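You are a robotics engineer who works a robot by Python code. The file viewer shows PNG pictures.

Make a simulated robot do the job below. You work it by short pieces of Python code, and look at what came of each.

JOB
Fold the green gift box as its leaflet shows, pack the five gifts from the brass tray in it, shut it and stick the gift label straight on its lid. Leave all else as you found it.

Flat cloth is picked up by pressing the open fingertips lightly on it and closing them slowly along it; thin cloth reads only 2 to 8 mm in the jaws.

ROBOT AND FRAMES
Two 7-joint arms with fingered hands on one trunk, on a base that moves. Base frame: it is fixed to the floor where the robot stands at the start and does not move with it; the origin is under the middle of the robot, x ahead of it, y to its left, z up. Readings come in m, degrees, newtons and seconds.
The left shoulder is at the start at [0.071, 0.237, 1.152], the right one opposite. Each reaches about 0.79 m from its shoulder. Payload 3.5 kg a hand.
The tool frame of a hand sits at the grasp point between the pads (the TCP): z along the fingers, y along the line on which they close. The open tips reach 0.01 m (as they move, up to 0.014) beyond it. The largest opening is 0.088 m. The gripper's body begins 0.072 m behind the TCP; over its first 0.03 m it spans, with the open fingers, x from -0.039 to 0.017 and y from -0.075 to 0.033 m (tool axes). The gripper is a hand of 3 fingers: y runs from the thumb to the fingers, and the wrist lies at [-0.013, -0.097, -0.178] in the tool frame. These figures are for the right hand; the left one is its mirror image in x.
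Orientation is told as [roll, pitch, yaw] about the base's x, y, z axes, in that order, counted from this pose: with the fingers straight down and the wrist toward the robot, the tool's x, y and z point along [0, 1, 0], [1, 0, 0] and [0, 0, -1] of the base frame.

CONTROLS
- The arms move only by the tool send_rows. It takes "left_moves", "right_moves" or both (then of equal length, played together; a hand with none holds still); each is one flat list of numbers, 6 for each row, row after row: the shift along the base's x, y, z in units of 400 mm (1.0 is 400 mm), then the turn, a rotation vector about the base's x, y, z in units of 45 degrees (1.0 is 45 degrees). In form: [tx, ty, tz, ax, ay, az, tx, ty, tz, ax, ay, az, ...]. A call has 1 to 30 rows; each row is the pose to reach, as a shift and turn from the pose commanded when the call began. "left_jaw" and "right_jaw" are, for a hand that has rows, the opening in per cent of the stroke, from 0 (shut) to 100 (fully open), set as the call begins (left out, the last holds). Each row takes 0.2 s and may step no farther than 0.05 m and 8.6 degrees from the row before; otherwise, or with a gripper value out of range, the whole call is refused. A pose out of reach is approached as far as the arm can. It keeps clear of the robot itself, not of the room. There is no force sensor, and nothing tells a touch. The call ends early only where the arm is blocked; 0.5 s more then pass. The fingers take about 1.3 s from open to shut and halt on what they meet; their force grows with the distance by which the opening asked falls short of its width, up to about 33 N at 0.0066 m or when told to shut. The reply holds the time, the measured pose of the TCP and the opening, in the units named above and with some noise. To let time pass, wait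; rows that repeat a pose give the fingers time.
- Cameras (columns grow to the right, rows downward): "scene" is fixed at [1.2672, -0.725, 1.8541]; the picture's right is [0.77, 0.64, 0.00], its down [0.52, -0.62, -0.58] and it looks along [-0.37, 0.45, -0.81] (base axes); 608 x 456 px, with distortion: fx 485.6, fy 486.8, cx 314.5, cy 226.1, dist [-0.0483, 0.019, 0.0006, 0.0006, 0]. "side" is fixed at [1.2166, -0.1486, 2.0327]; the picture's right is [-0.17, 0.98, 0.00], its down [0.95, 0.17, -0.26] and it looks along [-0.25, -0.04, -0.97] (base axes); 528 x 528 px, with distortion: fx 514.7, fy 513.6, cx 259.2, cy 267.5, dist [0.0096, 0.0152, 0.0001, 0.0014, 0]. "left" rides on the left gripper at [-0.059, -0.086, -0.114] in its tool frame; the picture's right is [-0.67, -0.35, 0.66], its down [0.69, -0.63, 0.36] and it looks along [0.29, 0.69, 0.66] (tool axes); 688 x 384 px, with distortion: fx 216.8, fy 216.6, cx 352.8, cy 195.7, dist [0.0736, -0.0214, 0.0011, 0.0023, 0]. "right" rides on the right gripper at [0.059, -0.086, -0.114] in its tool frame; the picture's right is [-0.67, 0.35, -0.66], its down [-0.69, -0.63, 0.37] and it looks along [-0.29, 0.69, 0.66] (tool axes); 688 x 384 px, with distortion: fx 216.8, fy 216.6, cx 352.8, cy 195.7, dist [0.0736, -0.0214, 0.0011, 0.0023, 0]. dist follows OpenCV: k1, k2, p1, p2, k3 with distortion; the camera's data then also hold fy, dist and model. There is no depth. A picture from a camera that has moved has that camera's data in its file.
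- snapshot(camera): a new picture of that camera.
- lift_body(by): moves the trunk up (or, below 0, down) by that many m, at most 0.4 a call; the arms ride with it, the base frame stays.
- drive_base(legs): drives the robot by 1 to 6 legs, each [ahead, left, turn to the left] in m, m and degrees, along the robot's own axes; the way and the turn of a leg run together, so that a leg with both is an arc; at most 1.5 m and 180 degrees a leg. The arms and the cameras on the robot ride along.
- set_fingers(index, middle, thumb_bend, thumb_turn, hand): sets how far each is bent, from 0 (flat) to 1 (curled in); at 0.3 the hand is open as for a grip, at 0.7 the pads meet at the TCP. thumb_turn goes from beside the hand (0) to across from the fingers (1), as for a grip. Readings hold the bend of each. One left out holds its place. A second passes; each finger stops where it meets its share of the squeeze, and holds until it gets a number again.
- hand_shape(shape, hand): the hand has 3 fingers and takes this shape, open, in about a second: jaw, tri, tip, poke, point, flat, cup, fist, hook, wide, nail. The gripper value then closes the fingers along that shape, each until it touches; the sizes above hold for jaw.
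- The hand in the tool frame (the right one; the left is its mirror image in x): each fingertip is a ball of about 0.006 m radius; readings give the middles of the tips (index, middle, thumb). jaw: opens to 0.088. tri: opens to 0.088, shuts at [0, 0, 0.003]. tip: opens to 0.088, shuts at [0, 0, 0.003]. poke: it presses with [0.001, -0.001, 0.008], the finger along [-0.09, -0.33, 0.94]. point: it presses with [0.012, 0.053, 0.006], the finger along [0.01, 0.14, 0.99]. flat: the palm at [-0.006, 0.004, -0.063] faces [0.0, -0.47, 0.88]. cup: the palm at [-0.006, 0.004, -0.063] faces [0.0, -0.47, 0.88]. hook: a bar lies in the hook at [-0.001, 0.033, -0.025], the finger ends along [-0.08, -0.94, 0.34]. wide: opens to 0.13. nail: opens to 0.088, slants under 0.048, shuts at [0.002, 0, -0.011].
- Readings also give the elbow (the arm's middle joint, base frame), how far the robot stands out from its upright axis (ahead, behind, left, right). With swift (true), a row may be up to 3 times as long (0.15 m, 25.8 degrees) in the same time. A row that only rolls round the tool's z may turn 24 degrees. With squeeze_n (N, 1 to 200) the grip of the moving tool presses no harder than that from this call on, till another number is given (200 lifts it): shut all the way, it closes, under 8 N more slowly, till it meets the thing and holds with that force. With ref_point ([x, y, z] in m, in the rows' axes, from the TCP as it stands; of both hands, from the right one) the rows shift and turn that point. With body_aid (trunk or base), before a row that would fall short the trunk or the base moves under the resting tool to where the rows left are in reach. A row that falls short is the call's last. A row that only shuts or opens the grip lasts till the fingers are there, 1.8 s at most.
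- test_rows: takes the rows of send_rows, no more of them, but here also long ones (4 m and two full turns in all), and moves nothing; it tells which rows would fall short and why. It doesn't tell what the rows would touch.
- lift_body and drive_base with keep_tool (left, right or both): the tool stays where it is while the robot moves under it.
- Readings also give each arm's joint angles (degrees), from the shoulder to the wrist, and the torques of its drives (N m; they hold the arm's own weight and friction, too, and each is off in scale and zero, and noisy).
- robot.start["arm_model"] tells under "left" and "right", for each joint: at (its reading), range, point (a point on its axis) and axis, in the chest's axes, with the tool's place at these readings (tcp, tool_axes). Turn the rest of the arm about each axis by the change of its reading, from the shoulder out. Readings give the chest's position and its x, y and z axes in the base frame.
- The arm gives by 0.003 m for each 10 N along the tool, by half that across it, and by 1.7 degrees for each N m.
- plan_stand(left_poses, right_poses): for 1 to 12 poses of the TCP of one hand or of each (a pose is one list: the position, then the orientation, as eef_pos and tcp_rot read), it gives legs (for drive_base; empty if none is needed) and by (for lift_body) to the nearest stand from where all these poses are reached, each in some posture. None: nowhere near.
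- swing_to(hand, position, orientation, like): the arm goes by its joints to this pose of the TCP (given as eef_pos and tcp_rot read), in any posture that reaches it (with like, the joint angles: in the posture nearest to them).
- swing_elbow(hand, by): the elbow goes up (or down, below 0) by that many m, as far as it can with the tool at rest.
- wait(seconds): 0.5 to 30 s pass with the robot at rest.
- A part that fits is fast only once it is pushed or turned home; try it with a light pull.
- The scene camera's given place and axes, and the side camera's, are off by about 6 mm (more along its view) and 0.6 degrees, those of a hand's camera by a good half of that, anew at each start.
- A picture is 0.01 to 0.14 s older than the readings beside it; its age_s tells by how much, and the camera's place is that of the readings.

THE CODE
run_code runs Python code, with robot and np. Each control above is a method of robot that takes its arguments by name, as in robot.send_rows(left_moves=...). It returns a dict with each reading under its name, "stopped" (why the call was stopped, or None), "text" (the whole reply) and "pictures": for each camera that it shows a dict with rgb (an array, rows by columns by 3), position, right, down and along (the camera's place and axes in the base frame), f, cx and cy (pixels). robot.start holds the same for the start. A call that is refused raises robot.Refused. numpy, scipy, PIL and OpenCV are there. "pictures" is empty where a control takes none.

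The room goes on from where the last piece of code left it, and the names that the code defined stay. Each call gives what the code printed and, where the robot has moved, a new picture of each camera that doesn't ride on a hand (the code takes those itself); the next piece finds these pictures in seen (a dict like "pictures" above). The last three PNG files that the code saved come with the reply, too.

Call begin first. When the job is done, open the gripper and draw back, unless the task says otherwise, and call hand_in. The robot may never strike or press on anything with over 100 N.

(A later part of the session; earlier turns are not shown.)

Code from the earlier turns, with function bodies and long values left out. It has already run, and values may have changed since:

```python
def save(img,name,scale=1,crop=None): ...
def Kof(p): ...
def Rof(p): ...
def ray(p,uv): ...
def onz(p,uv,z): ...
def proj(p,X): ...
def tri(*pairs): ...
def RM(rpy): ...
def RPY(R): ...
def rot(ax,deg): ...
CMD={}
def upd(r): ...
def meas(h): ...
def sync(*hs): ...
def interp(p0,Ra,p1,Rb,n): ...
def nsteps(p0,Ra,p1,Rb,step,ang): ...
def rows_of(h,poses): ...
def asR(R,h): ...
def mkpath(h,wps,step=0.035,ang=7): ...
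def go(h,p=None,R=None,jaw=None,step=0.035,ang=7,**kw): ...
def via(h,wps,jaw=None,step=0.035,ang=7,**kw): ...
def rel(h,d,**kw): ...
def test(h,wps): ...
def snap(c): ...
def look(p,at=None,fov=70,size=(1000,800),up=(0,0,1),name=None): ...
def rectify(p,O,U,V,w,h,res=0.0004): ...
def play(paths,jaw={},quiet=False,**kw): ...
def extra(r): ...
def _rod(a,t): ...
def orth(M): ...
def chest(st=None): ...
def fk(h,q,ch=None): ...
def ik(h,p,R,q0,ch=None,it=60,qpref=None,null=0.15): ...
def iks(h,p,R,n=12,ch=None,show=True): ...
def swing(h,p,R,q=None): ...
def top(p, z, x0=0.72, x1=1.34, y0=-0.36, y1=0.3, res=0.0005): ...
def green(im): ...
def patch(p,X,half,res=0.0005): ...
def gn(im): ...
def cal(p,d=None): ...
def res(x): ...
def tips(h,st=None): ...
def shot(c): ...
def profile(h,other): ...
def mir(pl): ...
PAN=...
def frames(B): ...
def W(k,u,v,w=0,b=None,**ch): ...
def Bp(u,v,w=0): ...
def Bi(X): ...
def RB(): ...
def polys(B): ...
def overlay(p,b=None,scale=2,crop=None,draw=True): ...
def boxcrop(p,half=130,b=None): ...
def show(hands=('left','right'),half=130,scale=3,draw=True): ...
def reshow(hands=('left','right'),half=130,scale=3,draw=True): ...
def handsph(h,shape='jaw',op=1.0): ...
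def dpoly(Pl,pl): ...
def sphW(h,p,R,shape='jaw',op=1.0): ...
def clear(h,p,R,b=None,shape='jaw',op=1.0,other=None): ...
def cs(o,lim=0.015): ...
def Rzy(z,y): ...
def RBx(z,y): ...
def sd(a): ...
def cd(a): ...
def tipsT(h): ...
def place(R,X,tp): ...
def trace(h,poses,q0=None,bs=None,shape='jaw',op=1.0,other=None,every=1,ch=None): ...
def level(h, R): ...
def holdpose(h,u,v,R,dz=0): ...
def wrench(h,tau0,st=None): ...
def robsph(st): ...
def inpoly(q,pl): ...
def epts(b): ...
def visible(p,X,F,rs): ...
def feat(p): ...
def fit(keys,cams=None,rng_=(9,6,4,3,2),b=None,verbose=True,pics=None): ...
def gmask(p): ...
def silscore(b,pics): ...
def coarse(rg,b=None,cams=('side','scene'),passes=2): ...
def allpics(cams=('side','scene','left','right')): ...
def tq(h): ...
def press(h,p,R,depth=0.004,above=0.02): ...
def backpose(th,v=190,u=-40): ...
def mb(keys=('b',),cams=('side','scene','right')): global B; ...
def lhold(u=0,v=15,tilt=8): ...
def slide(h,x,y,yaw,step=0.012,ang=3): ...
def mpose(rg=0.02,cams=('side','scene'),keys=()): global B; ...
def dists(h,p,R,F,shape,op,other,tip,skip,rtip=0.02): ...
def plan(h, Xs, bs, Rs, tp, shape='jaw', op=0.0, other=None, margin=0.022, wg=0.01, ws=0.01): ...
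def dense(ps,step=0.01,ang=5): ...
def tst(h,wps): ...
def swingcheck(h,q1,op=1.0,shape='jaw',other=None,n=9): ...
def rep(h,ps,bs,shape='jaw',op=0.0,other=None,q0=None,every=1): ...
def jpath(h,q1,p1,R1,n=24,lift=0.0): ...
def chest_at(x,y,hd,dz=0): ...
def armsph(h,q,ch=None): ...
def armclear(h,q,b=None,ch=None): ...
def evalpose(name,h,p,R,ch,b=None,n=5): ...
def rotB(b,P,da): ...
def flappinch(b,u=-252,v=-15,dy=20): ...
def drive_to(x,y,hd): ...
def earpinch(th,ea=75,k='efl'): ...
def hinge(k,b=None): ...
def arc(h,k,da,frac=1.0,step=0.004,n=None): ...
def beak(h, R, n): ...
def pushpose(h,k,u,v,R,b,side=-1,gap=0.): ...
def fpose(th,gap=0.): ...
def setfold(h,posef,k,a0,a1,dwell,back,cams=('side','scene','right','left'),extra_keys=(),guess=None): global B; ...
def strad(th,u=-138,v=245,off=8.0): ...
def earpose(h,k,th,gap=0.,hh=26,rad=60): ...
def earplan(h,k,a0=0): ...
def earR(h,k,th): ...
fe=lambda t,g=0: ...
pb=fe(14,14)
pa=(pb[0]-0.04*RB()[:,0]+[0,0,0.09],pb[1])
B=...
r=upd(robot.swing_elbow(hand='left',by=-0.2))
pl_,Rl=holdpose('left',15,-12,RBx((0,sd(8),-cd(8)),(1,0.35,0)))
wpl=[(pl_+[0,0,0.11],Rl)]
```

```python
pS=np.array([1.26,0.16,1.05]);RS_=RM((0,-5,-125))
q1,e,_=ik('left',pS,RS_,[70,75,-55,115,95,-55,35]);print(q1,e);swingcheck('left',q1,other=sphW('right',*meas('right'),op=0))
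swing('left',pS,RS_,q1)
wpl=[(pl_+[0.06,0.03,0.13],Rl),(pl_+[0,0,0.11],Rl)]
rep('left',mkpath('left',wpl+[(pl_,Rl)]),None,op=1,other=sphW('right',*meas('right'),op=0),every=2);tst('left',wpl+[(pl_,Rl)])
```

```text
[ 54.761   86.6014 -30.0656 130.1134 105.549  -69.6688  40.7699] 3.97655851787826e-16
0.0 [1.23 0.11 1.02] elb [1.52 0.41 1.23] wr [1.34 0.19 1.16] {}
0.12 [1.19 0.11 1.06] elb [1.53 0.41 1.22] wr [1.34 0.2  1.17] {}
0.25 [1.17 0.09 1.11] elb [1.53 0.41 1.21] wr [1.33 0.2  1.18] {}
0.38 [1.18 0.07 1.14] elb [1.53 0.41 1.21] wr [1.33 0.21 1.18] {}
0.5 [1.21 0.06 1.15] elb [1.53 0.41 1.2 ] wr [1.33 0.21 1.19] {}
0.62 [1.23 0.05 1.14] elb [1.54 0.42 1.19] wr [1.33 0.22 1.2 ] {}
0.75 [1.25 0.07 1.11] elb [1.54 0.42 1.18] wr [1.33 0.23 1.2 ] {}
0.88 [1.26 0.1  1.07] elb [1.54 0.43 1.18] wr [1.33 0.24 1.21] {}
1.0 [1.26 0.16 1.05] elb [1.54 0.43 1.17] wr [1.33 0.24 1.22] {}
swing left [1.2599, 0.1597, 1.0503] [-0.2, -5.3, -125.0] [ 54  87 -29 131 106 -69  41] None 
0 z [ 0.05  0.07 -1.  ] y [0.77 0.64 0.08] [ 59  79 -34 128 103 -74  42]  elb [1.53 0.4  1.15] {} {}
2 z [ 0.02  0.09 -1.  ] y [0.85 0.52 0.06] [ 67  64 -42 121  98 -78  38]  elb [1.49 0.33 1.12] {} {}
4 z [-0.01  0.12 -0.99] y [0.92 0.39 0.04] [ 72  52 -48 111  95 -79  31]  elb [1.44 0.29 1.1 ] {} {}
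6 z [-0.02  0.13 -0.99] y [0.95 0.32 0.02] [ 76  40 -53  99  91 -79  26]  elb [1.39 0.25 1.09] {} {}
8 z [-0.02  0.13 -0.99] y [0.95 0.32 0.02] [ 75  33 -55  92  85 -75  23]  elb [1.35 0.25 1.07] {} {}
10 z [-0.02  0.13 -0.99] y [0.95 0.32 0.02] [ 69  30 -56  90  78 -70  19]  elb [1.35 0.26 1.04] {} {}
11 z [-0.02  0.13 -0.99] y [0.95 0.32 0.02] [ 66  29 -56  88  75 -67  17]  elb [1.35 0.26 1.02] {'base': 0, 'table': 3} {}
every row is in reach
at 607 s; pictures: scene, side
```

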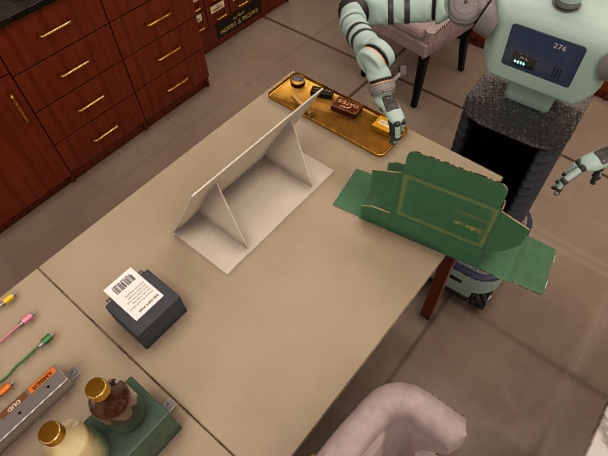

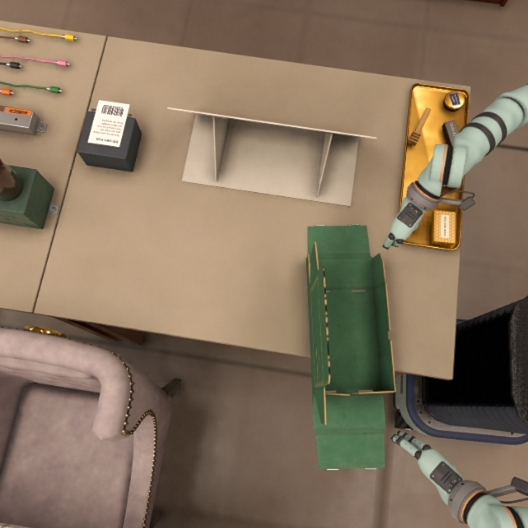

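```python
for k,v in PAN.items(): print(k,v)
show(half=150)
```

```text
base (None, None, None, [(-122, -78), (122, -78), (122, 78), (-122, 78)])
f ('base', (0, -78), (0, -1), [(-118, -78), (118, -78), (118, -153), (10, -153), (0, -143), (-10, -153), (-118, -153)])
b ('base', (0, 78), (0, 1), [(-118, 78), (118, 78), (118, 153), (-118, 153)])
lid ('b', (0, 153), (0, 1), [(-109, 153), (109, 153), (109, 305), (-109, 305)])
t ('lid', (0, 305), (0, 1), [(-105, 305), (105, 305), (105, 360), (101, 370), (91, 374), (-91, 374), (-101, 370), (-105, 360)])
efr ('f', (118, 0), (1, 0), [(118, -81), (191, -81), (191, -135), (168, -147), (118, -151)])
ebr ('b', (118, 0), (1, 0), [(118, 81), (191, 81), (191, 135), (168, 147), (118, 151)])
sr ('base', (122, 0), (1, 0), [(122, -78), (196, -78), (196, 78), (122, 78)])
pr ('sr', (196, 0), (1, 0), [(196, -75), (204, -75), (204, 75), (196, 75)])
ir ('pr', (204, 0), (1, 0), [(204, -74), (276.5, -71.5), (276.5, 71.5), (204, 74)])
dr ('lid', (109, 0), (1, 0), [(109, 156), (125, 160), (140, 170), (160, 194), (176, 222), (176, 274), (109, 298)])
efl ('f', (-118, 0), (-1, 0), [(-118, -81), (-191, -81), (-191, -135), (-168, -147), (-118, -151)])
ebl ('b', (-118, 0), (-1, 0), [(-118, 81), (-191, 81), (-191, 135), (-168, 147), (-118, 151)])
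sl ('base', (-122, 0), (-1, 0), [(-122, -78), (-196, -78), (-196, 78), (-122, 78)])
pl ('sl', (-196, 0), (-1, 0), [(-196, -75), (-204, -75), (-204, 75), (-196, 75)])
il ('pl', (-204, 0), (-1, 0), [(-204, -74), (-276.5, -71.5), (-276.5, 71.5), (-204, 74)])
dl ('lid', (-109, 0), (-1, 0), [(-109, 156), (-125, 160), (-140, 170), (-160, 194), (-176, 222), (-176, 274), (-109, 298)])
at 610 s; pictures: fix.png, left.png, right.png
```

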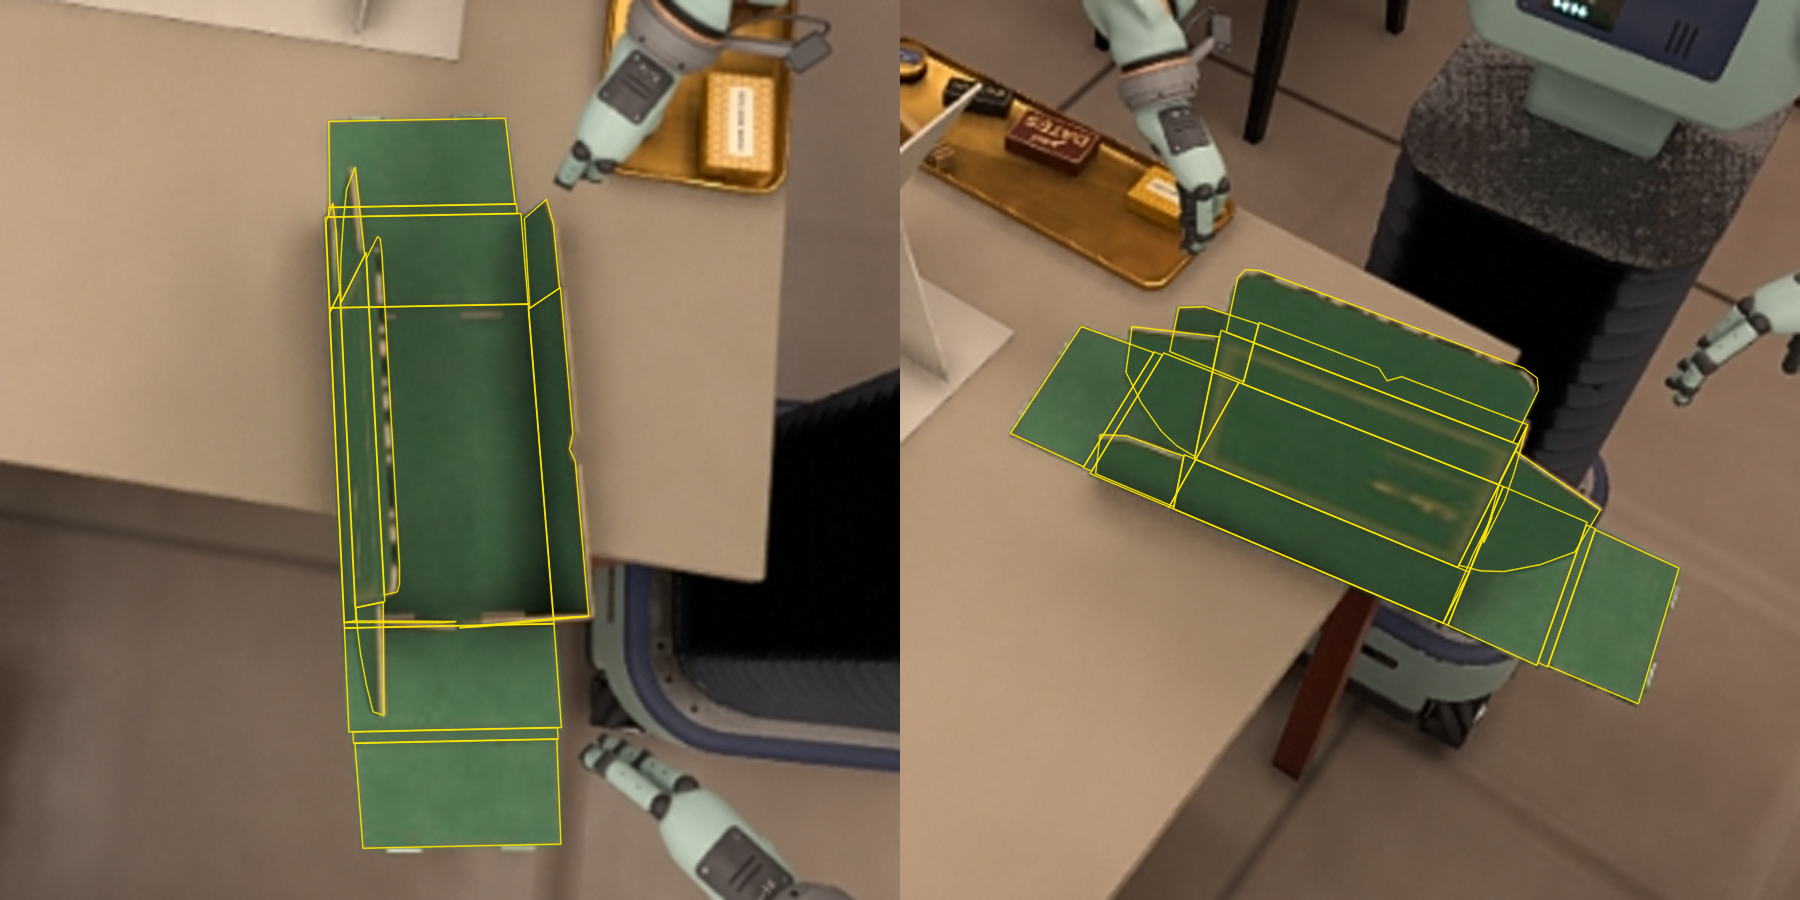

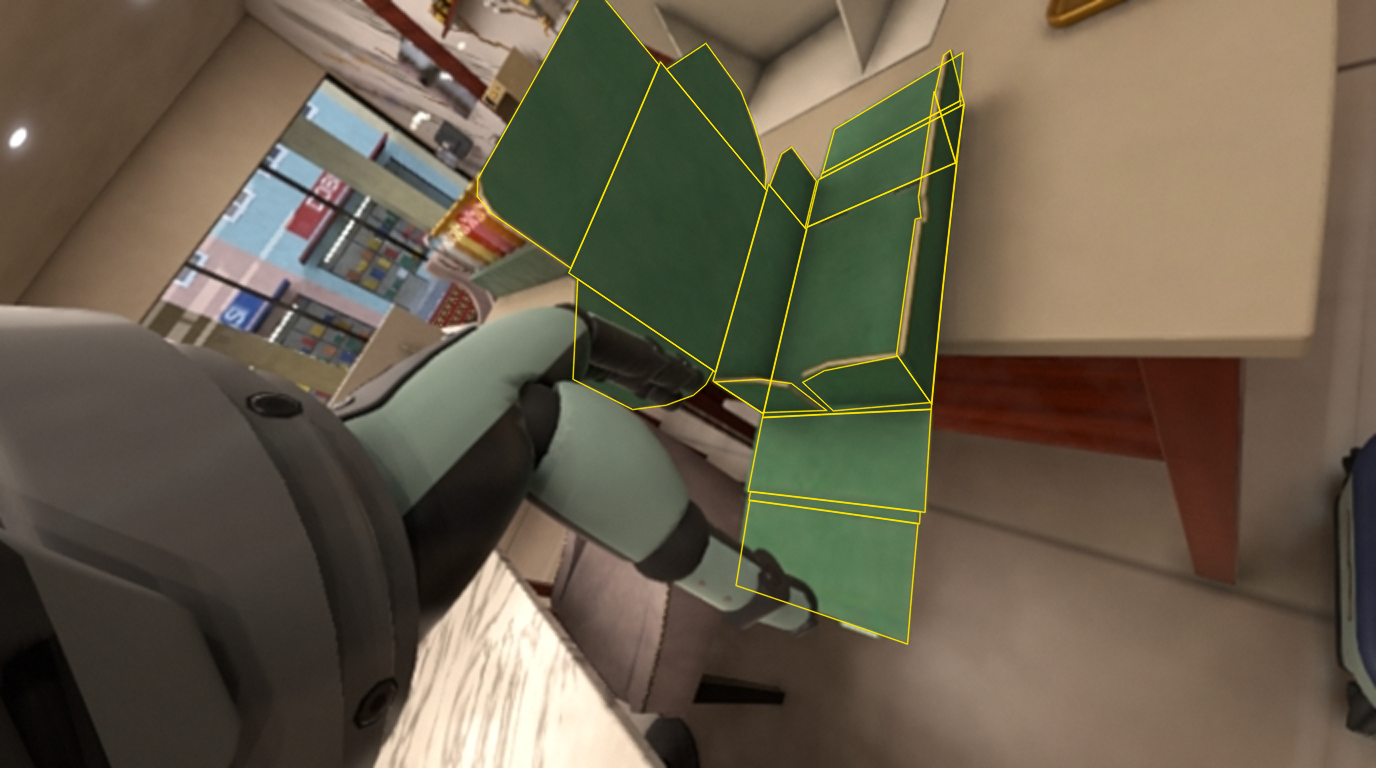

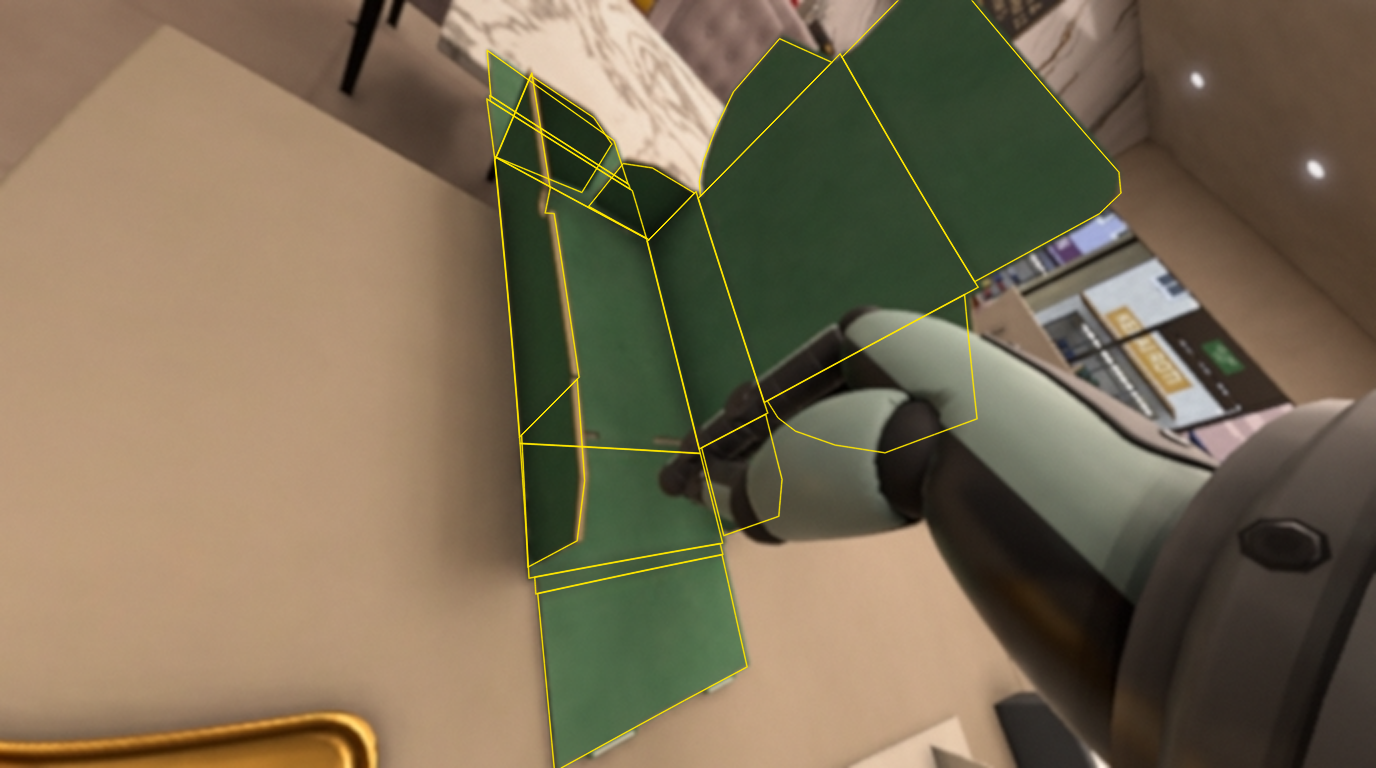

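```python
print(wpl[-1][0],pl_,RB().T@Rl)
via('left',wpl); tauL=press('left',pl_,Rl,0.005,0.03)
show(half=150)
B=fit(['pose','f','b'])
wpr=earplan('right','ebr')
```

```text
[1.033  0.0359 0.9718] [1.033  0.0359 0.8618] [[-0.3245  0.9456 -0.0224]
 [ 0.9366  0.3245  0.1324]
 [ 0.1324  0.022  -0.991 ]]
left [1.0319 0.036  0.9726] [7.8, -1.0, -149.8] w 0.0802 err [-1.1  0.1  0.8] 0.4 q [ 78  34 -54  93  88 -78  26]
press left [-0.8 -0.7 -9.4] [0.8565 0.8588 0.8577]
fit x 1.0497(±0.2), y 0.0297(±0.1), yaw -169.0(±0.1), f 85.2(±0.3), b 89.6(±0.1)
0 z [-0.19  0.05 -0.98] y [-0.72  0.67  0.18] [ 47  70 -31 107 113 -64   3]  elb [0.54 0.32 1.08] {} {}
3 z [-0.47 -0.06 -0.88] y [-0.61  0.75  0.27] [ 50  52 -25  76 128 -76  -7]  elb [0.6  0.28 1.03] {'leaflet': -48} {'Aleaflet': -48}
6 z [-0.7  -0.15 -0.69] y [-0.48  0.82  0.31] [  76   31   -5    5  127 -100  -26] e0.012 elb [0.73 0.19 1.09] {'leaflet': -48} {'Aleaflet': -48}
9 z [-0.77 -0.16 -0.62] y [-0.43  0.85  0.31] [ 66  24   8  20 116 -95 -19] e0.036 elb [0.74 0.21 1.03] {'leaflet': -39} {'Aleaflet': -30}
0 z [-0.77 -0.16 -0.62] y [-0.43  0.85  0.31] [ 72  25  15   5 110 -96 -27] e0.022 elb [0.75 0.2  1.07] {'ebr': 1, 'leaflet': -42} {'Aleaflet': -36}
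1 z [-0.75 -0.13 -0.64] y [-0.45  0.81  0.36] [ 167   58    8    5   98  -76 -169] e1.712 elb [0.68 0.42 1.45] {'ebr': 3, 'leaflet': -44} {}
2 z [-0.74 -0.1  -0.67] y [-0.48  0.77  0.41] [ 167   73    2    5   90  -52 -169] e1.829 elb [0.61 0.44 1.42] {'ebr': 0, 'leaflet': -30} {}
3 z [-0.72 -0.07 -0.69] y [-0.51  0.73  0.46] [ 167   78  -17    5   70  -39 -169] e1.855 elb [0.59 0.44 1.4 ] {'ebr': -4, 'leaflet': -7} {}
4 z [-0.71 -0.05 -0.7 ] y [-0.53  0.7   0.49] [ 167   97    7    5  101  -68 -169] e1.862 elb [0.53 0.47 1.32] {'ebr': -1} {}
right hand would fall short: row 1, 2, 3 (row 1: the arm is stretched; short by 0.032 m and 7.0 degrees; another posture of the arm reaches the last pose; with body_aid the robot looks for a place from which the rows are in reach)
at 620 s; pictures: scene, side, fix.png, left.png, right.png
```

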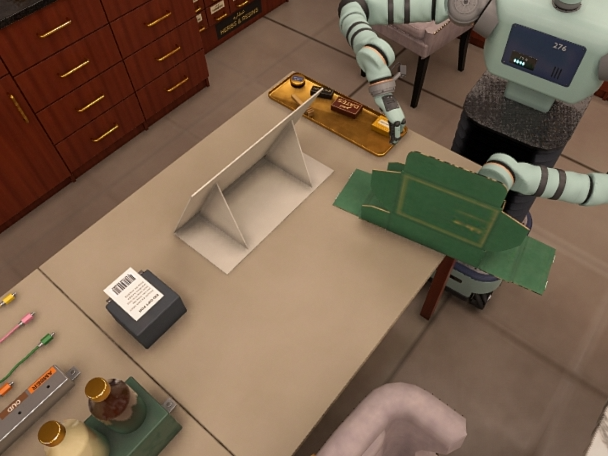

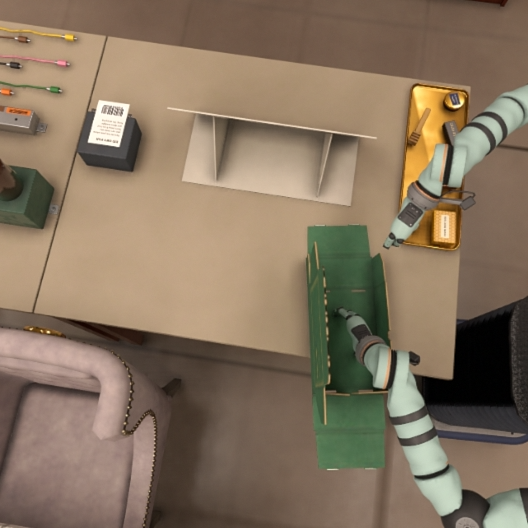

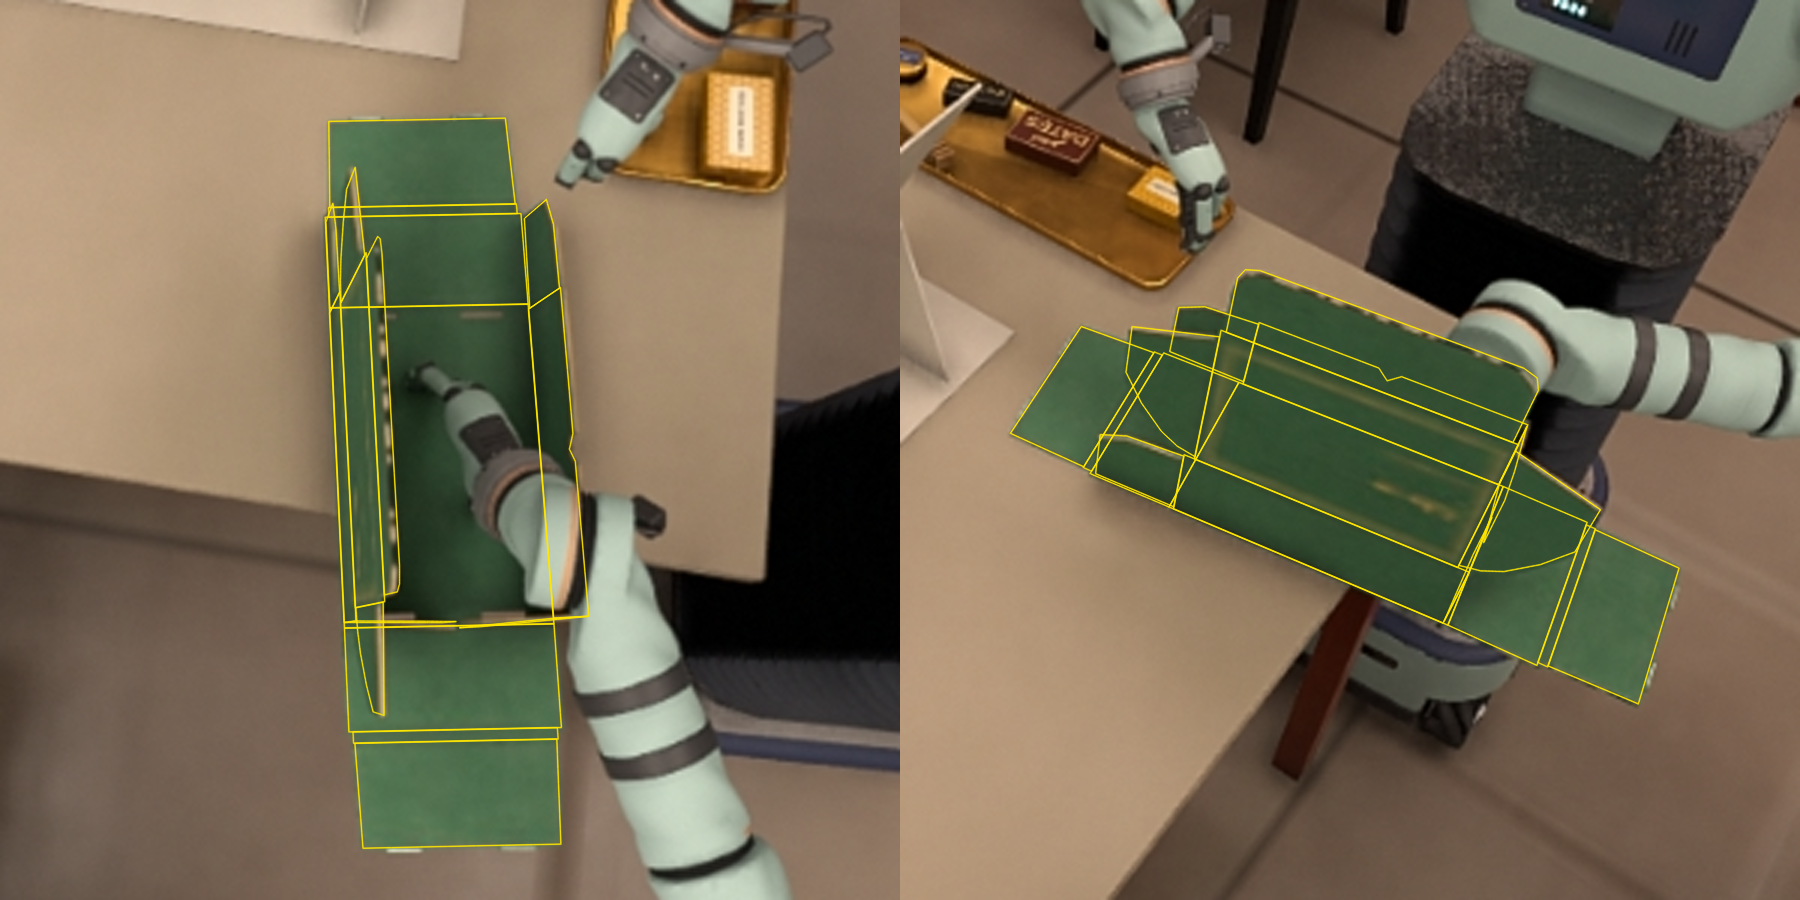

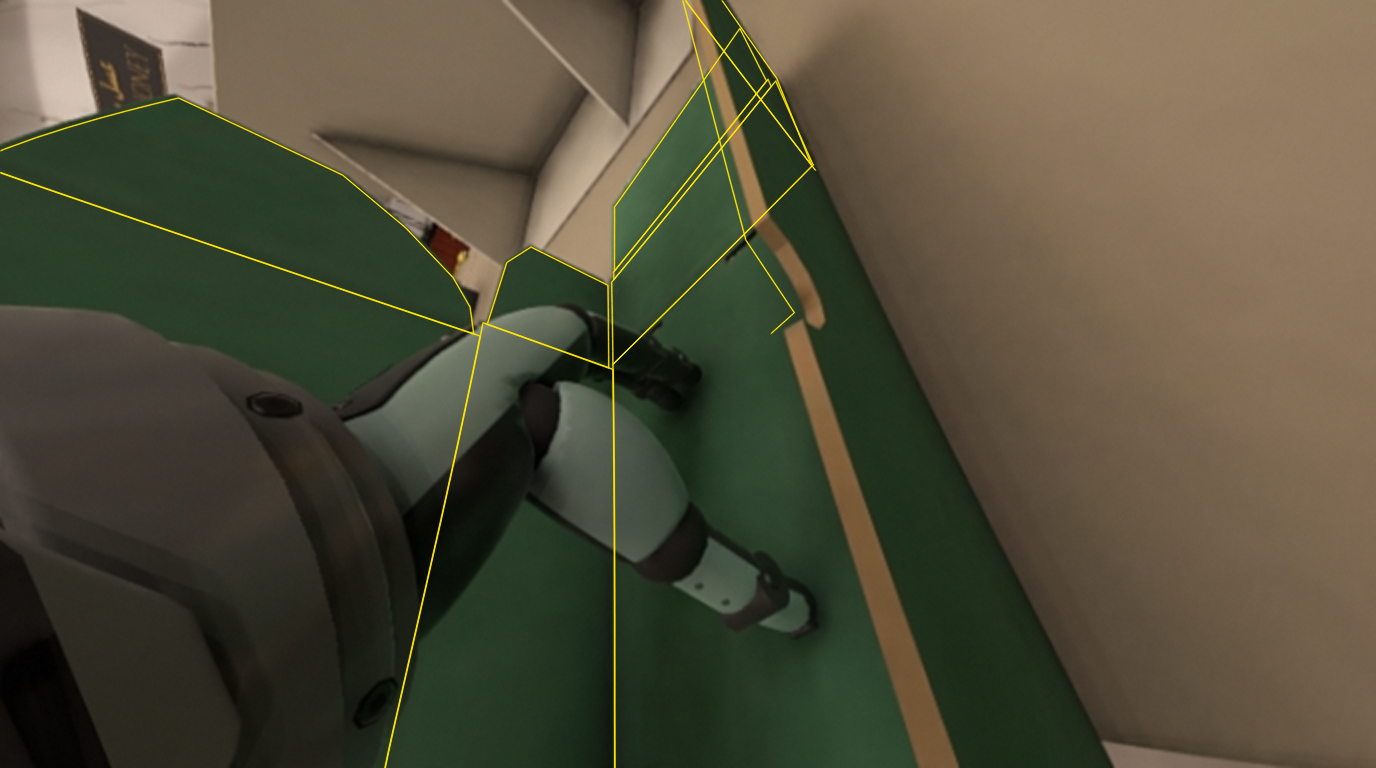

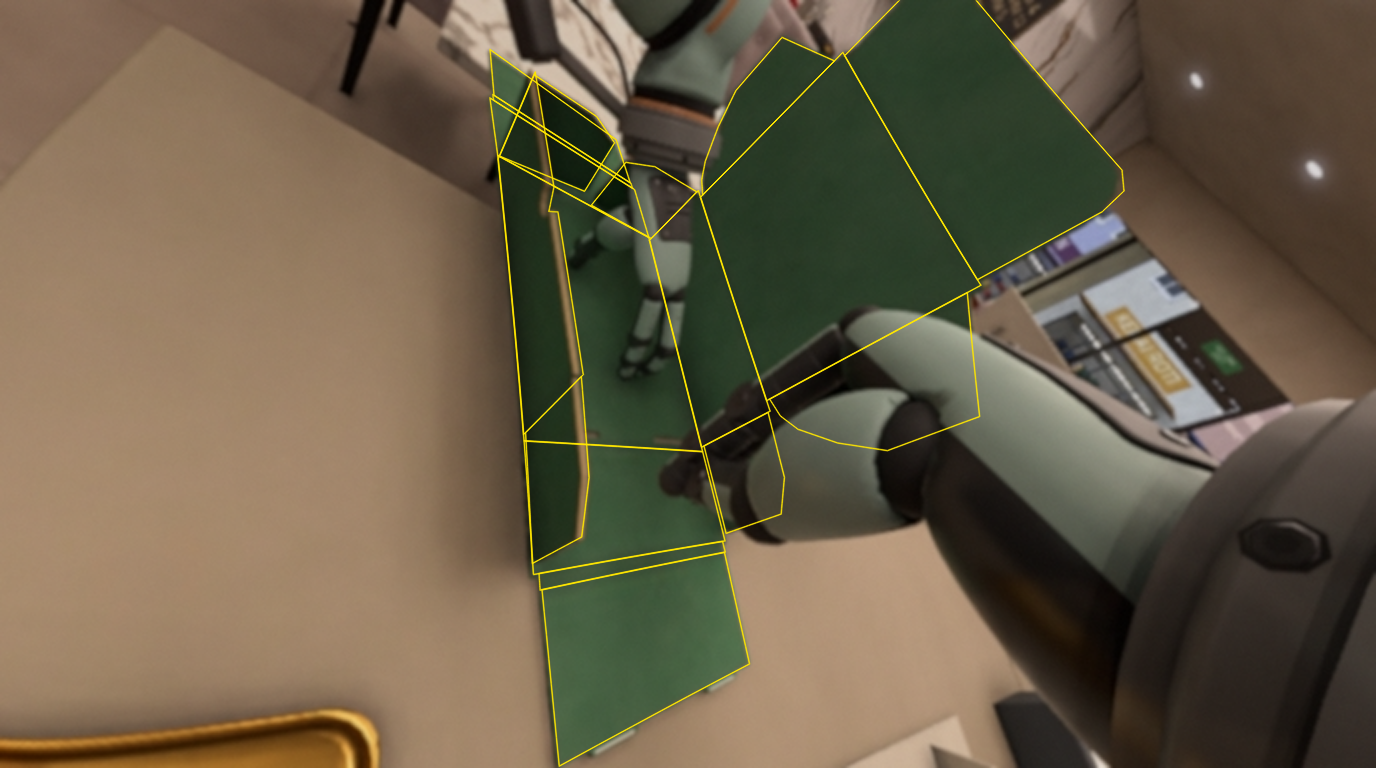

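```python
TO={'right':np.array([[0.005,0.049,0.002],[-0.009,0.05,0.003],[0,-0.05,0.001]]),'left':np.array([[-0.005,0.049,0.002],[0.009,0.05,0.003],[0,-0.05,0.001]])}
def fpush(h,k,u,v,R,b,side=-1,gap=0.,T=None):
    T=TO[h][:2] if T is None else T
    n=frames(b)[k][0][:,2]*(-side);s=T@(R.T@n);tp=T[np.argmax(s)]+0.0065*(R.T@n)
    X=W(k,u,v,(-2.6-gap) if side<0 else gap,b=b);return X-R@tp,R
def ebrpose(th,gap=0.):
    a=np.interp(th,[0,60,115],[22,35,48]);t=np.interp(th,[0,60,115],[-0.02,0.1,0.22])
    R=RBx((-t*sd(a)-0.12,t*cd(a)-0.08,-1),(-sd(a),cd(a),0))
    return fpush('right','ebr',118+58,78+32,R,dict(B,ebr=th),gap=gap)
O=sphW('left',*meas('left'))
pb=ebrpose(0,12);pa=(pb[0]+0.045*RB()[:,0]+[0,0,0.0],pb[1]);p0=(pa[0]+[0,0,0.07]-0.04*RB()[:,1],pb[1])
q=rep('right',mkpath('right',[p0,pa,pb]),None,op=1.0,other=O,every=2)
ths=[0,20,40,60,80,100,113];P_=[ebrpose(t) for t in ths];rep('right',P_,[dict(B,ebr=t) for t in ths],op=1.0,other=O,q0=q);tst('right',[p0,pa,pb]+P_)
print(np.round(handsph('right','jaw',1.0),3))
```

```text
0 z [-0.09  0.06 -0.99] y [-0.68  0.72  0.11] [ 49  73 -33 111 107 -66  12]  elb [0.54 0.32 1.1 ] {} {}
2 z [-0.1  -0.02 -1.  ] y [-0.54  0.84  0.04] [ 55  68 -37 100 105 -71  20]  elb [0.56 0.29 1.1 ] {} {'Aleaflet': 31}
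4 z [-0.11 -0.1  -0.99] y [-0.38  0.92 -0.05] [ 61  62 -40  86 104 -77  27]  elb [0.59 0.26 1.1 ] {'leaflet': 1} {'Aleaflet': 1}
6 z [-0.11 -0.1  -0.99] y [-0.38  0.92 -0.05] [ 60  54 -40  77  99 -74  20]  elb [0.61 0.25 1.07] {'leaflet': -5} {'Aleaflet': -14}
8 z [-0.11 -0.1  -0.99] y [-0.38  0.92 -0.05] [ 59  48 -39  73  94 -73  20]  elb [0.64 0.24 1.05] {} {'Aleaflet': 7}
9 z [-0.11 -0.1  -0.99] y [-0.38  0.92 -0.05] [ 60  47 -40  74  92 -73  23]  elb [0.64 0.24 1.05] {} {'Aleaflet': 24}
0 z [-0.11 -0.1  -0.99] y [-0.38  0.92 -0.05] [ 58  48 -39  79  91 -74  26]  elb [0.63 0.25 1.04] {'ebr': 0} {'Aleaflet': 27}
1 z [-0.13 -0.06 -0.99] y [-0.44  0.9   0.  ] [ 53  51 -37  84  92 -71  21]  elb [0.62 0.26 1.03] {'ebr': 0} {'Aleaflet': 22}
2 z [-0.15 -0.03 -0.99] y [-0.5   0.86  0.05] [ 49  53 -35  89  93 -68  16]  elb [0.6  0.28 1.03] {'ebr': 1} {'Aleaflet': 24}
3 z [-0.17  0.   -0.98] y [-0.56  0.82  0.1 ] [ 46  53 -33  92  94 -65  12]  elb [0.6  0.29 1.02] {'ebr': 1} {'Aleaflet': 31}
4 z [-0.21  0.03 -0.98] y [-0.61  0.77  0.15] [ 44  52 -32  94  96 -63   6]  elb [0.6  0.29 1.01] {'ebr': 1} {'Aleaflet': 38}
5 z [-0.24  0.05 -0.97] y [-0.66  0.72  0.21] [ 44  50 -32  93  98 -62  -1]  elb [0.6  0.29 1.  ] {'ebr': 1, 'sr': 5, 'pr': 8, 'table': 8} {}
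6 z [-0.27  0.06 -0.96] y [-0.69  0.68  0.24] [ 44  48 -32  91 100 -62  -6]  elb [0.61 0.29 0.99] {'ebr': 1, 'sr': 2, 'table': 5} {}
every row is in reach
[[ 0.    -0.015 -0.075  0.016]
 [ 0.    -0.019 -0.067  0.015]
 [ 0.    -0.023 -0.058  0.015]
 [ 0.    -0.027 -0.05   0.014]
 [ 0.    -0.027 -0.05   0.014]
 [ 0.    -0.03  -0.045  0.012]
 [ 0.    -0.033 -0.04   0.011]
 [ 0.    -0.036 -0.035  0.009]
 [ 0.    -0.036 -0.035  0.009]
 [ 0.    -0.038 -0.028  0.009]
 [ 0.    -0.041 -0.022  0.008]
 [ 0.    -0.043 -0.015  0.008]
 [ 0.    -0.043 -0.015  0.008]
 [ 0.    -0.045 -0.01   0.008]
 [ 0.    -0.047 -0.004  0.007]
 [ 0.    -0.05   0.001  0.007]
 [ 0.008  0.028 -0.068  0.011]
 [ 0.008  0.034 -0.059  0.01 ]
 [ 0.007  0.039 -0.049  0.01 ]
 [ 0.007  0.045 -0.04   0.009]
 [ 0.007  0.045 -0.04   0.009]
 [ 0.007  0.047 -0.032  0.009]
 [ 0.006  0.048 -0.023  0.008]
 [ 0.006  0.05  -0.015  0.008]
 [ 0.006  0.05  -0.015  0.008]
 [ 0.006  0.05  -0.009  0.008]
 [ 0.005  0.05  -0.003  0.007]
 [ 0.005  0.05   0.002  0.007]
 [-0.013  0.028 -0.068  0.011]
 [-0.013  0.034 -0.059  0.01 ]
 [-0.012  0.039 -0.049  0.01 ]
 [-0.012  0.045 -0.04   0.009]
 [-0.012  0.045 -0.04   0.009]
 [-0.011  0.047 -0.032  0.009]
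 [-0.011  0.048 -0.023  0.008]
 [-0.01   0.05  -0.015  0.008]
 [-0.01   0.05  -0.015  0.008]
 [-0.01   0.05  -0.009  0.008]
 [-0.009  0.05  -0.003  0.007]
 [-0.009  0.05   0.002  0.007]
 [ 0.004  0.028 -0.068  0.011]
 [ 0.004  0.022 -0.074  0.012]
 [ 0.004  0.016 -0.079  0.013]
 [ 0.004  0.01  -0.085  0.014]
 [ 0.004  0.01  -0.085  0.014]
 [ 0.004  0.    -0.089  0.015]
 [ 0.004 -0.01  -0.094  0.015]
 [ 0.004 -0.02  -0.098  0.016]
 [ 0.004 -0.02  -0.098  0.016]
 [ 0.003 -0.028 -0.103  0.018]
 [ 0.002 -0.037 -0.107  0.02 ]
 [ 0.001 -0.045 -0.112  0.022]
 [-0.01   0.028 -0.068  0.011]
 [-0.01   0.022 -0.074  0.012]
 [-0.01   0.016 -0.079  0.013]
 [-0.01   0.01  -0.085  0.014]
 [-0.01   0.01  -0.085  0.014]
 [-0.01   0.    -0.089  0.015]
 [-0.01  -0.01  -0.094  0.015]
 [-0.01  -0.02  -0.098  0.016]
 [-0.01  -0.02  -0.098  0.016]
 [-0.011 -0.028 -0.103  0.018]
 [-0.012 -0.037 -0.107  0.02 ]
 [-0.013 -0.045 -0.112  0.022]
 [-0.01  -0.05  -0.122  0.03 ]
 [-0.011 -0.057 -0.13   0.033]
 [-0.012 -0.065 -0.137  0.037]
 [-0.013 -0.072 -0.145  0.04 ]
 [-0.013 -0.072 -0.145  0.04 ]
 [-0.013 -0.08  -0.156  0.043]
 [-0.013 -0.089 -0.167  0.045]
 [-0.013 -0.097 -0.178  0.048]
 [ 0.059 -0.086 -0.114  0.02 ]
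 [ 0.058 -0.089 -0.121  0.02 ]
 [ 0.056 -0.092 -0.128  0.02 ]
 [ 0.055 -0.095 -0.135  0.02 ]
 [ 0.055 -0.095 -0.135  0.02 ]
 [ 0.043 -0.092 -0.14   0.018]
 [ 0.032 -0.088 -0.145  0.017]
 [ 0.02  -0.085 -0.15   0.015]]
at 622 s; pictures: scene, side
```

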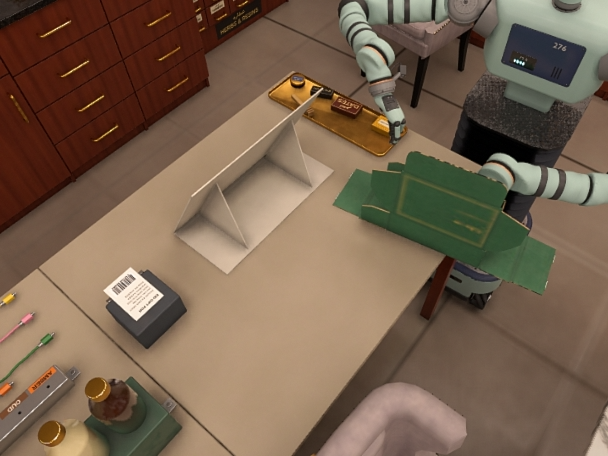

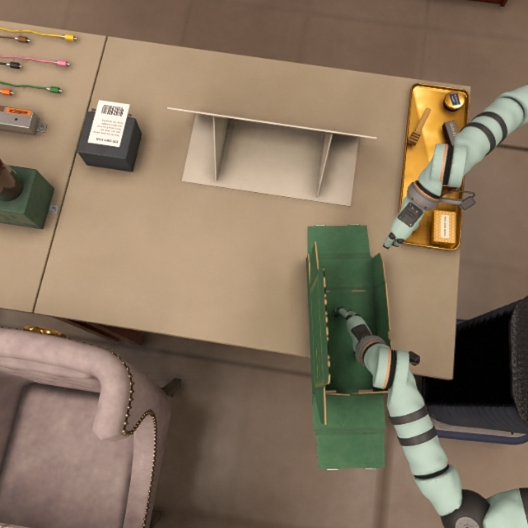

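```python
def allclear(h,p,R,b,q0,op=1.0,other=None,shape='jaw'):
    q,e,pts=ik(h,p,R,q0,None,it=22,null=0.02);o=clear(h,p,R,b,shape,op,other);o.update(armclear(h,q,b));return q,e,o
qr=np.array([58,48,-39,79,91,-74,26.])
for a in (0,12,24):
  for tu in (-0.12,0.0):
    for tv in (0.0,0.15,0.3):
        R=RBx((tu,tv,-1),(-sd(a),cd(a),0))
        p,_=fpush('right','ebr',118+60,78+40,R,B,gap=10)
        q,e,o=allclear('right',p,R,B,qr,other=O);q2,e2,o2=allclear('right',p+0.028*RB()[:,0],R,B,qr,other=O)
        print(a,tu,tv,np.round(q).astype(int),cs(o,0.06),'|',cs(o2,0.03))
```

```text
0 -0.12 0.0 [ 58  48 -43  89  71 -77  63] {'b': 55, 'ebr': 9, 'sr': 33, 'pr': 35, 'ir': 38, 'dr': 12, 'table': 34} | {'ebr': 17}
0 -0.12 0.15 [ 51  48 -39  95  57 -71  66] {'base': 57, 'f': 54, 'b': 54, 'efr': 55, 'ebr': 5, 'sr': 18, 'pr': 22, 'ir': 27, 'dr': 16, 'table': 22} | {'ebr': 14, 'sr': 22, 'pr': 19, 'ir': 18, 'table': 22}
0 -0.12 0.3 [ 44  45 -35  98  43 -65  66] {'base': 52, 'f': 29, 'b': 53, 'efr': 29, 'ebr': 1, 'sr': 5, 'pr': 13, 'ir': 20, 'dr': 23, 'table': 8, 'Atray': 41} | {'ebr': 12, 'sr': 9, 'pr': 5, 'ir': 5, 'table': 8}
0 0.0 0.0 [ 60  47 -45  90  67 -83  66] {'b': 50, 'lid': 54, 'ebr': 9, 'sr': 33, 'pr': 35, 'ir': 38, 'dr': 4, 'table': 35} | {'ebr': 15, 'dr': 26}
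0 0.0 0.15 [ 53  47 -42  95  54 -76  68] {'base': 59, 'f': 47, 'b': 49, 'lid': 55, 'efr': 48, 'ebr': 4, 'sr': 19, 'pr': 22, 'ir': 26, 'dr': 10, 'table': 22} | {'ebr': 12, 'sr': 23, 'pr': 20, 'ir': 19, 'table': 22}
0 0.0 0.3 [ 46  44 -38  99  40 -70  67] {'base': 55, 'f': 21, 'b': 48, 'lid': 56, 'efr': 23, 'ebr': 0, 'sr': 5, 'pr': 11, 'ir': 17, 'dr': 18, 'table': 9, 'Aefr': 58, 'Atray': 44} | {'efr': 25, 'ebr': 10, 'sr': 12, 'pr': 7, 'ir': 5, 'table': 9}
12 -0.12 0.0 [ 56  49 -40  86  78 -70  42] {'b': 55, 'ebr': 9, 'sr': 31, 'pr': 30, 'ir': 30, 'dr': 16, 'table': 34, 'leaflet': 58, 'Aleaflet': 49} | {'ebr': 16, 'Aleaflet': 25}
12 -0.12 0.15 [ 50  49 -38  91  65 -62  44] {'f': 59, 'b': 54, 'efr': 49, 'ebr': 5, 'sr': 17, 'pr': 16, 'ir': 16, 'dr': 20, 'table': 20, 'Aleaflet': 59} | {'ebr': 14, 'pr': 28, 'ir': 16, 'table': 20}
12 -0.12 0.3 [ 44  48 -34  95  52 -55  44] {'f': 39, 'b': 53, 'efr': 24, 'ebr': 1, 'sr': 4, 'pr': 3, 'ir': 4, 'dr': 25, 'table': 7, 'Atray': 48} | {'efr': 30, 'ebr': 12, 'sr': 27, 'pr': 20, 'ir': 3, 'table': 7}
12 0.0 0.0 [ 59  49 -43  87  74 -75  46] {'b': 51, 'lid': 58, 'ebr': 9, 'sr': 34, 'pr': 33, 'ir': 33, 'dr': 8, 'table': 35} | {'ebr': 15}
12 0.0 0.15 [ 53  49 -40  93  61 -67  47] {'f': 51, 'b': 50, 'lid': 58, 'efr': 46, 'ebr': 4, 'sr': 20, 'pr': 19, 'ir': 19, 'dr': 13, 'table': 23} | {'ebr': 12, 'ir': 19, 'table': 23}
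12 0.0 0.3 [ 46  48 -37  96  49 -60  47] {'f': 31, 'b': 49, 'lid': 58, 'efr': 20, 'ebr': -1, 'sr': 8, 'pr': 6, 'ir': 6, 'dr': 21, 'table': 9, 'Atray': 54} | {'efr': 24, 'ebr': 10, 'pr': 24, 'ir': 6, 'table': 9}
24 -0.12 0.0 [ 56  48 -36  80  88 -68  20] {'b': 55, 'ebr': 9, 'sr': 37, 'pr': 32, 'ir': 28, 'dr': 20, 'table': 32, 'leaflet': 32, 'Aleaflet': 22} | {'ebr': 16, 'ir': 28, 'leaflet': 4, 'Aleaflet': -2}
24 -0.12 0.15 [ 50  49 -35  86  78 -58  20] {'b': 54, 'efr': 51, 'ebr': 5, 'sr': 26, 'pr': 21, 'ir': 15, 'dr': 23, 'table': 19, 'leaflet': 33, 'Aleaflet': 32} | {'ebr': 14, 'ir': 15, 'table': 19, 'leaflet': 5, 'Aleaflet': 5}
24 -0.12 0.3 [ 45  49 -33  90  68 -49  18] {'b': 53, 'efr': 27, 'ebr': 1, 'sr': 20, 'pr': 13, 'ir': 3, 'dr': 28, 'table': 7, 'leaflet': 38, 'Atray': 55, 'Aleaflet': 39} | {'ebr': 12, 'ir': 3, 'table': 7, 'leaflet': 13, 'Aleaflet': 13}
24 0.0 0.0 [ 58  48 -40  82  83 -72  25] {'b': 52, 'ebr': 8, 'sr': 37, 'pr': 37, 'ir': 33, 'dr': 12, 'table': 35, 'leaflet': 52, 'Aleaflet': 39} | {'ebr': 15, 'leaflet': 25, 'Aleaflet': 15}
24 0.0 0.15 [ 52  50 -38  88  72 -63  25] {'b': 51, 'lid': 59, 'efr': 49, 'ebr': 4, 'sr': 31, 'pr': 26, 'ir': 20, 'dr': 16, 'table': 24, 'leaflet': 51, 'Aleaflet': 46} | {'ebr': 12, 'ir': 20, 'table': 24, 'leaflet': 23, 'Aleaflet': 24}
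24 0.0 0.3 [ 47  49 -36  92  62 -54  23] {'f': 56, 'b': 50, 'lid': 59, 'efr': 24, 'ebr': -1, 'sr': 25, 'pr': 18, 'ir': 8, 'dr': 23, 'table': 12, 'leaflet': 54, 'Aleaflet': 54} | {'ebr': 10, 'ir': 8, 'table': 12, 'leaflet': 27, 'Aleaflet': 28}
at 622 s; pictures: none, as the robot has not moved
```

```python
def ebrpose(th,gap=0.):
    a=np.interp(th,[0,30,60,115],[5,14,28,46]);tu=np.interp(th,[0,60,115],[-0.1,-0.1,-0.16]);tv=np.interp(th,[0,60,115],[0.03,0.0,0.0])
    R=RBx((tu,tv,-1),(-sd(a),cd(a),0))
    return fpush('right','ebr',118+57,78+36,R,dict(B,ebr=th),gap=gap)
U,V,Z=RB()[:,0],RB()[:,1],np.array([0,0,1.])
pb=ebrpose(0,10);pa=(pb[0]+0.031*U,pb[1]);p0=(pa[0]+0.06*Z-0.05*V,pb[1])
q=rep('right',mkpath('right',[p0,pa,pb],0.02),None,op=1.0,other=O,every=2)
ths=[0,20,40,60,80,100,113];P_=[ebrpose(t) for t in ths];rep('right',P_,[dict(B,ebr=t) for t in ths],op=1.0,other=O,q0=q);tst('right',[p0,pa,pb]+P_)
```

```text
0 z [-0.1   0.09 -0.99] y [-0.67  0.73  0.13] [ 48  74 -33 115 102 -63  16]  elb [0.53 0.32 1.1 ] {} {}
2 z [-0.09  0.07 -0.99] y [-0.49  0.86  0.11] [ 51  72 -37 113  93 -65  32]  elb [0.54 0.31 1.1 ] {} {}
4 z [-0.09  0.05 -0.99] y [-0.3   0.95  0.08] [ 54  68 -40 109  85 -69  48]  elb [0.56 0.29 1.09] {} {}
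6 z [-0.1   0.03 -0.99] y [-0.08  1.    0.04] [ 57  64 -42 104  79 -75  63]  elb [0.57 0.28 1.09] {} {}
8 z [-0.1   0.03 -0.99] y [-0.08  1.    0.04] [ 56  58 -43  97  76 -72  58]  elb [0.59 0.27 1.06] {} {}
10 z [-0.1   0.03 -0.99] y [-0.08  1.    0.04] [ 56  52 -43  88  72 -69  52]  elb [0.61 0.26 1.04] {} {}
12 z [-0.1   0.03 -0.99] y [-0.08  1.    0.04] [ 57  49 -43  89  69 -72  57]  elb [0.63 0.25 1.04] {'ebr': 6} {}
0 z [-0.1   0.03 -0.99] y [-0.08  1.    0.04] [ 55  50 -42  92  69 -73  58]  elb [0.62 0.26 1.03] {'ebr': -3} {}
1 z [-0.1   0.02 -0.99] y [-0.19  0.98  0.04] [ 53  53 -41  96  73 -70  51]  elb [0.61 0.27 1.04] {'ebr': -1} {}
2 z [-0.1   0.01 -0.99] y [-0.32  0.95  0.04] [ 51  56 -41  98  78 -68  41]  elb [0.6  0.28 1.04] {'ebr': 0} {}
3 z [-0.1 -0.  -1. ] y [-0.47  0.88  0.05] [ 51  57 -40  98  85 -65  28]  elb [0.59 0.28 1.04] {'ebr': 0} {}
4 z [-0.12 -0.   -0.99] y [-0.56  0.83  0.07] [ 50  56 -40  97  90 -64  20]  elb [0.59 0.28 1.04] {'ebr': 1} {}
5 z [-0.14 -0.   -0.99] y [-0.65  0.76  0.09] [ 51  54 -40  95  95 -64  11]  elb [0.6  0.28 1.03] {'ebr': 1} {}
6 z [-0.16  0.   -0.99] y [-0.7   0.71  0.11] [ 51  51 -40  92  98 -65   5]  elb [0.61 0.27 1.03] {'ebr': 1} {}
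every row is in reach
at 624 s; pictures: scene, side
```

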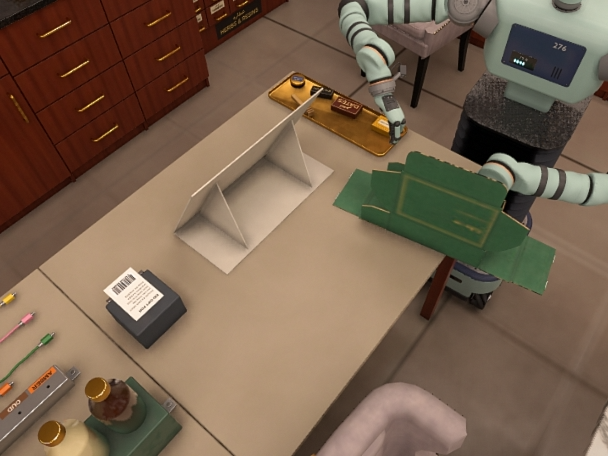

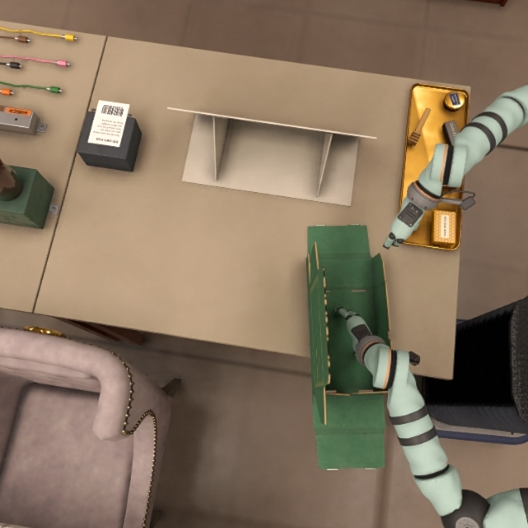

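```python
via('right',[p0],jaw=100,step=0.02); via('right',[pa,pb],step=0.015)
show(('right',),half=150)
```

```text
right [ 0.8363 -0.0097  0.9514] [5.0, -1.8, -74.0] w 0.0862 err [-1.9  0.7  3.4] 0.7 q [ 59  65 -44 105  80 -76  64]
right [ 0.8777 -0.0542  0.8918] [5.1, -1.6, -74.0] w 0.0862 err [-0.5 -0.6  3.8] 0.8 q [ 60  52 -48  90  71 -71  59]
at 632 s; pictures: scene, side, fix.png, right.png
```

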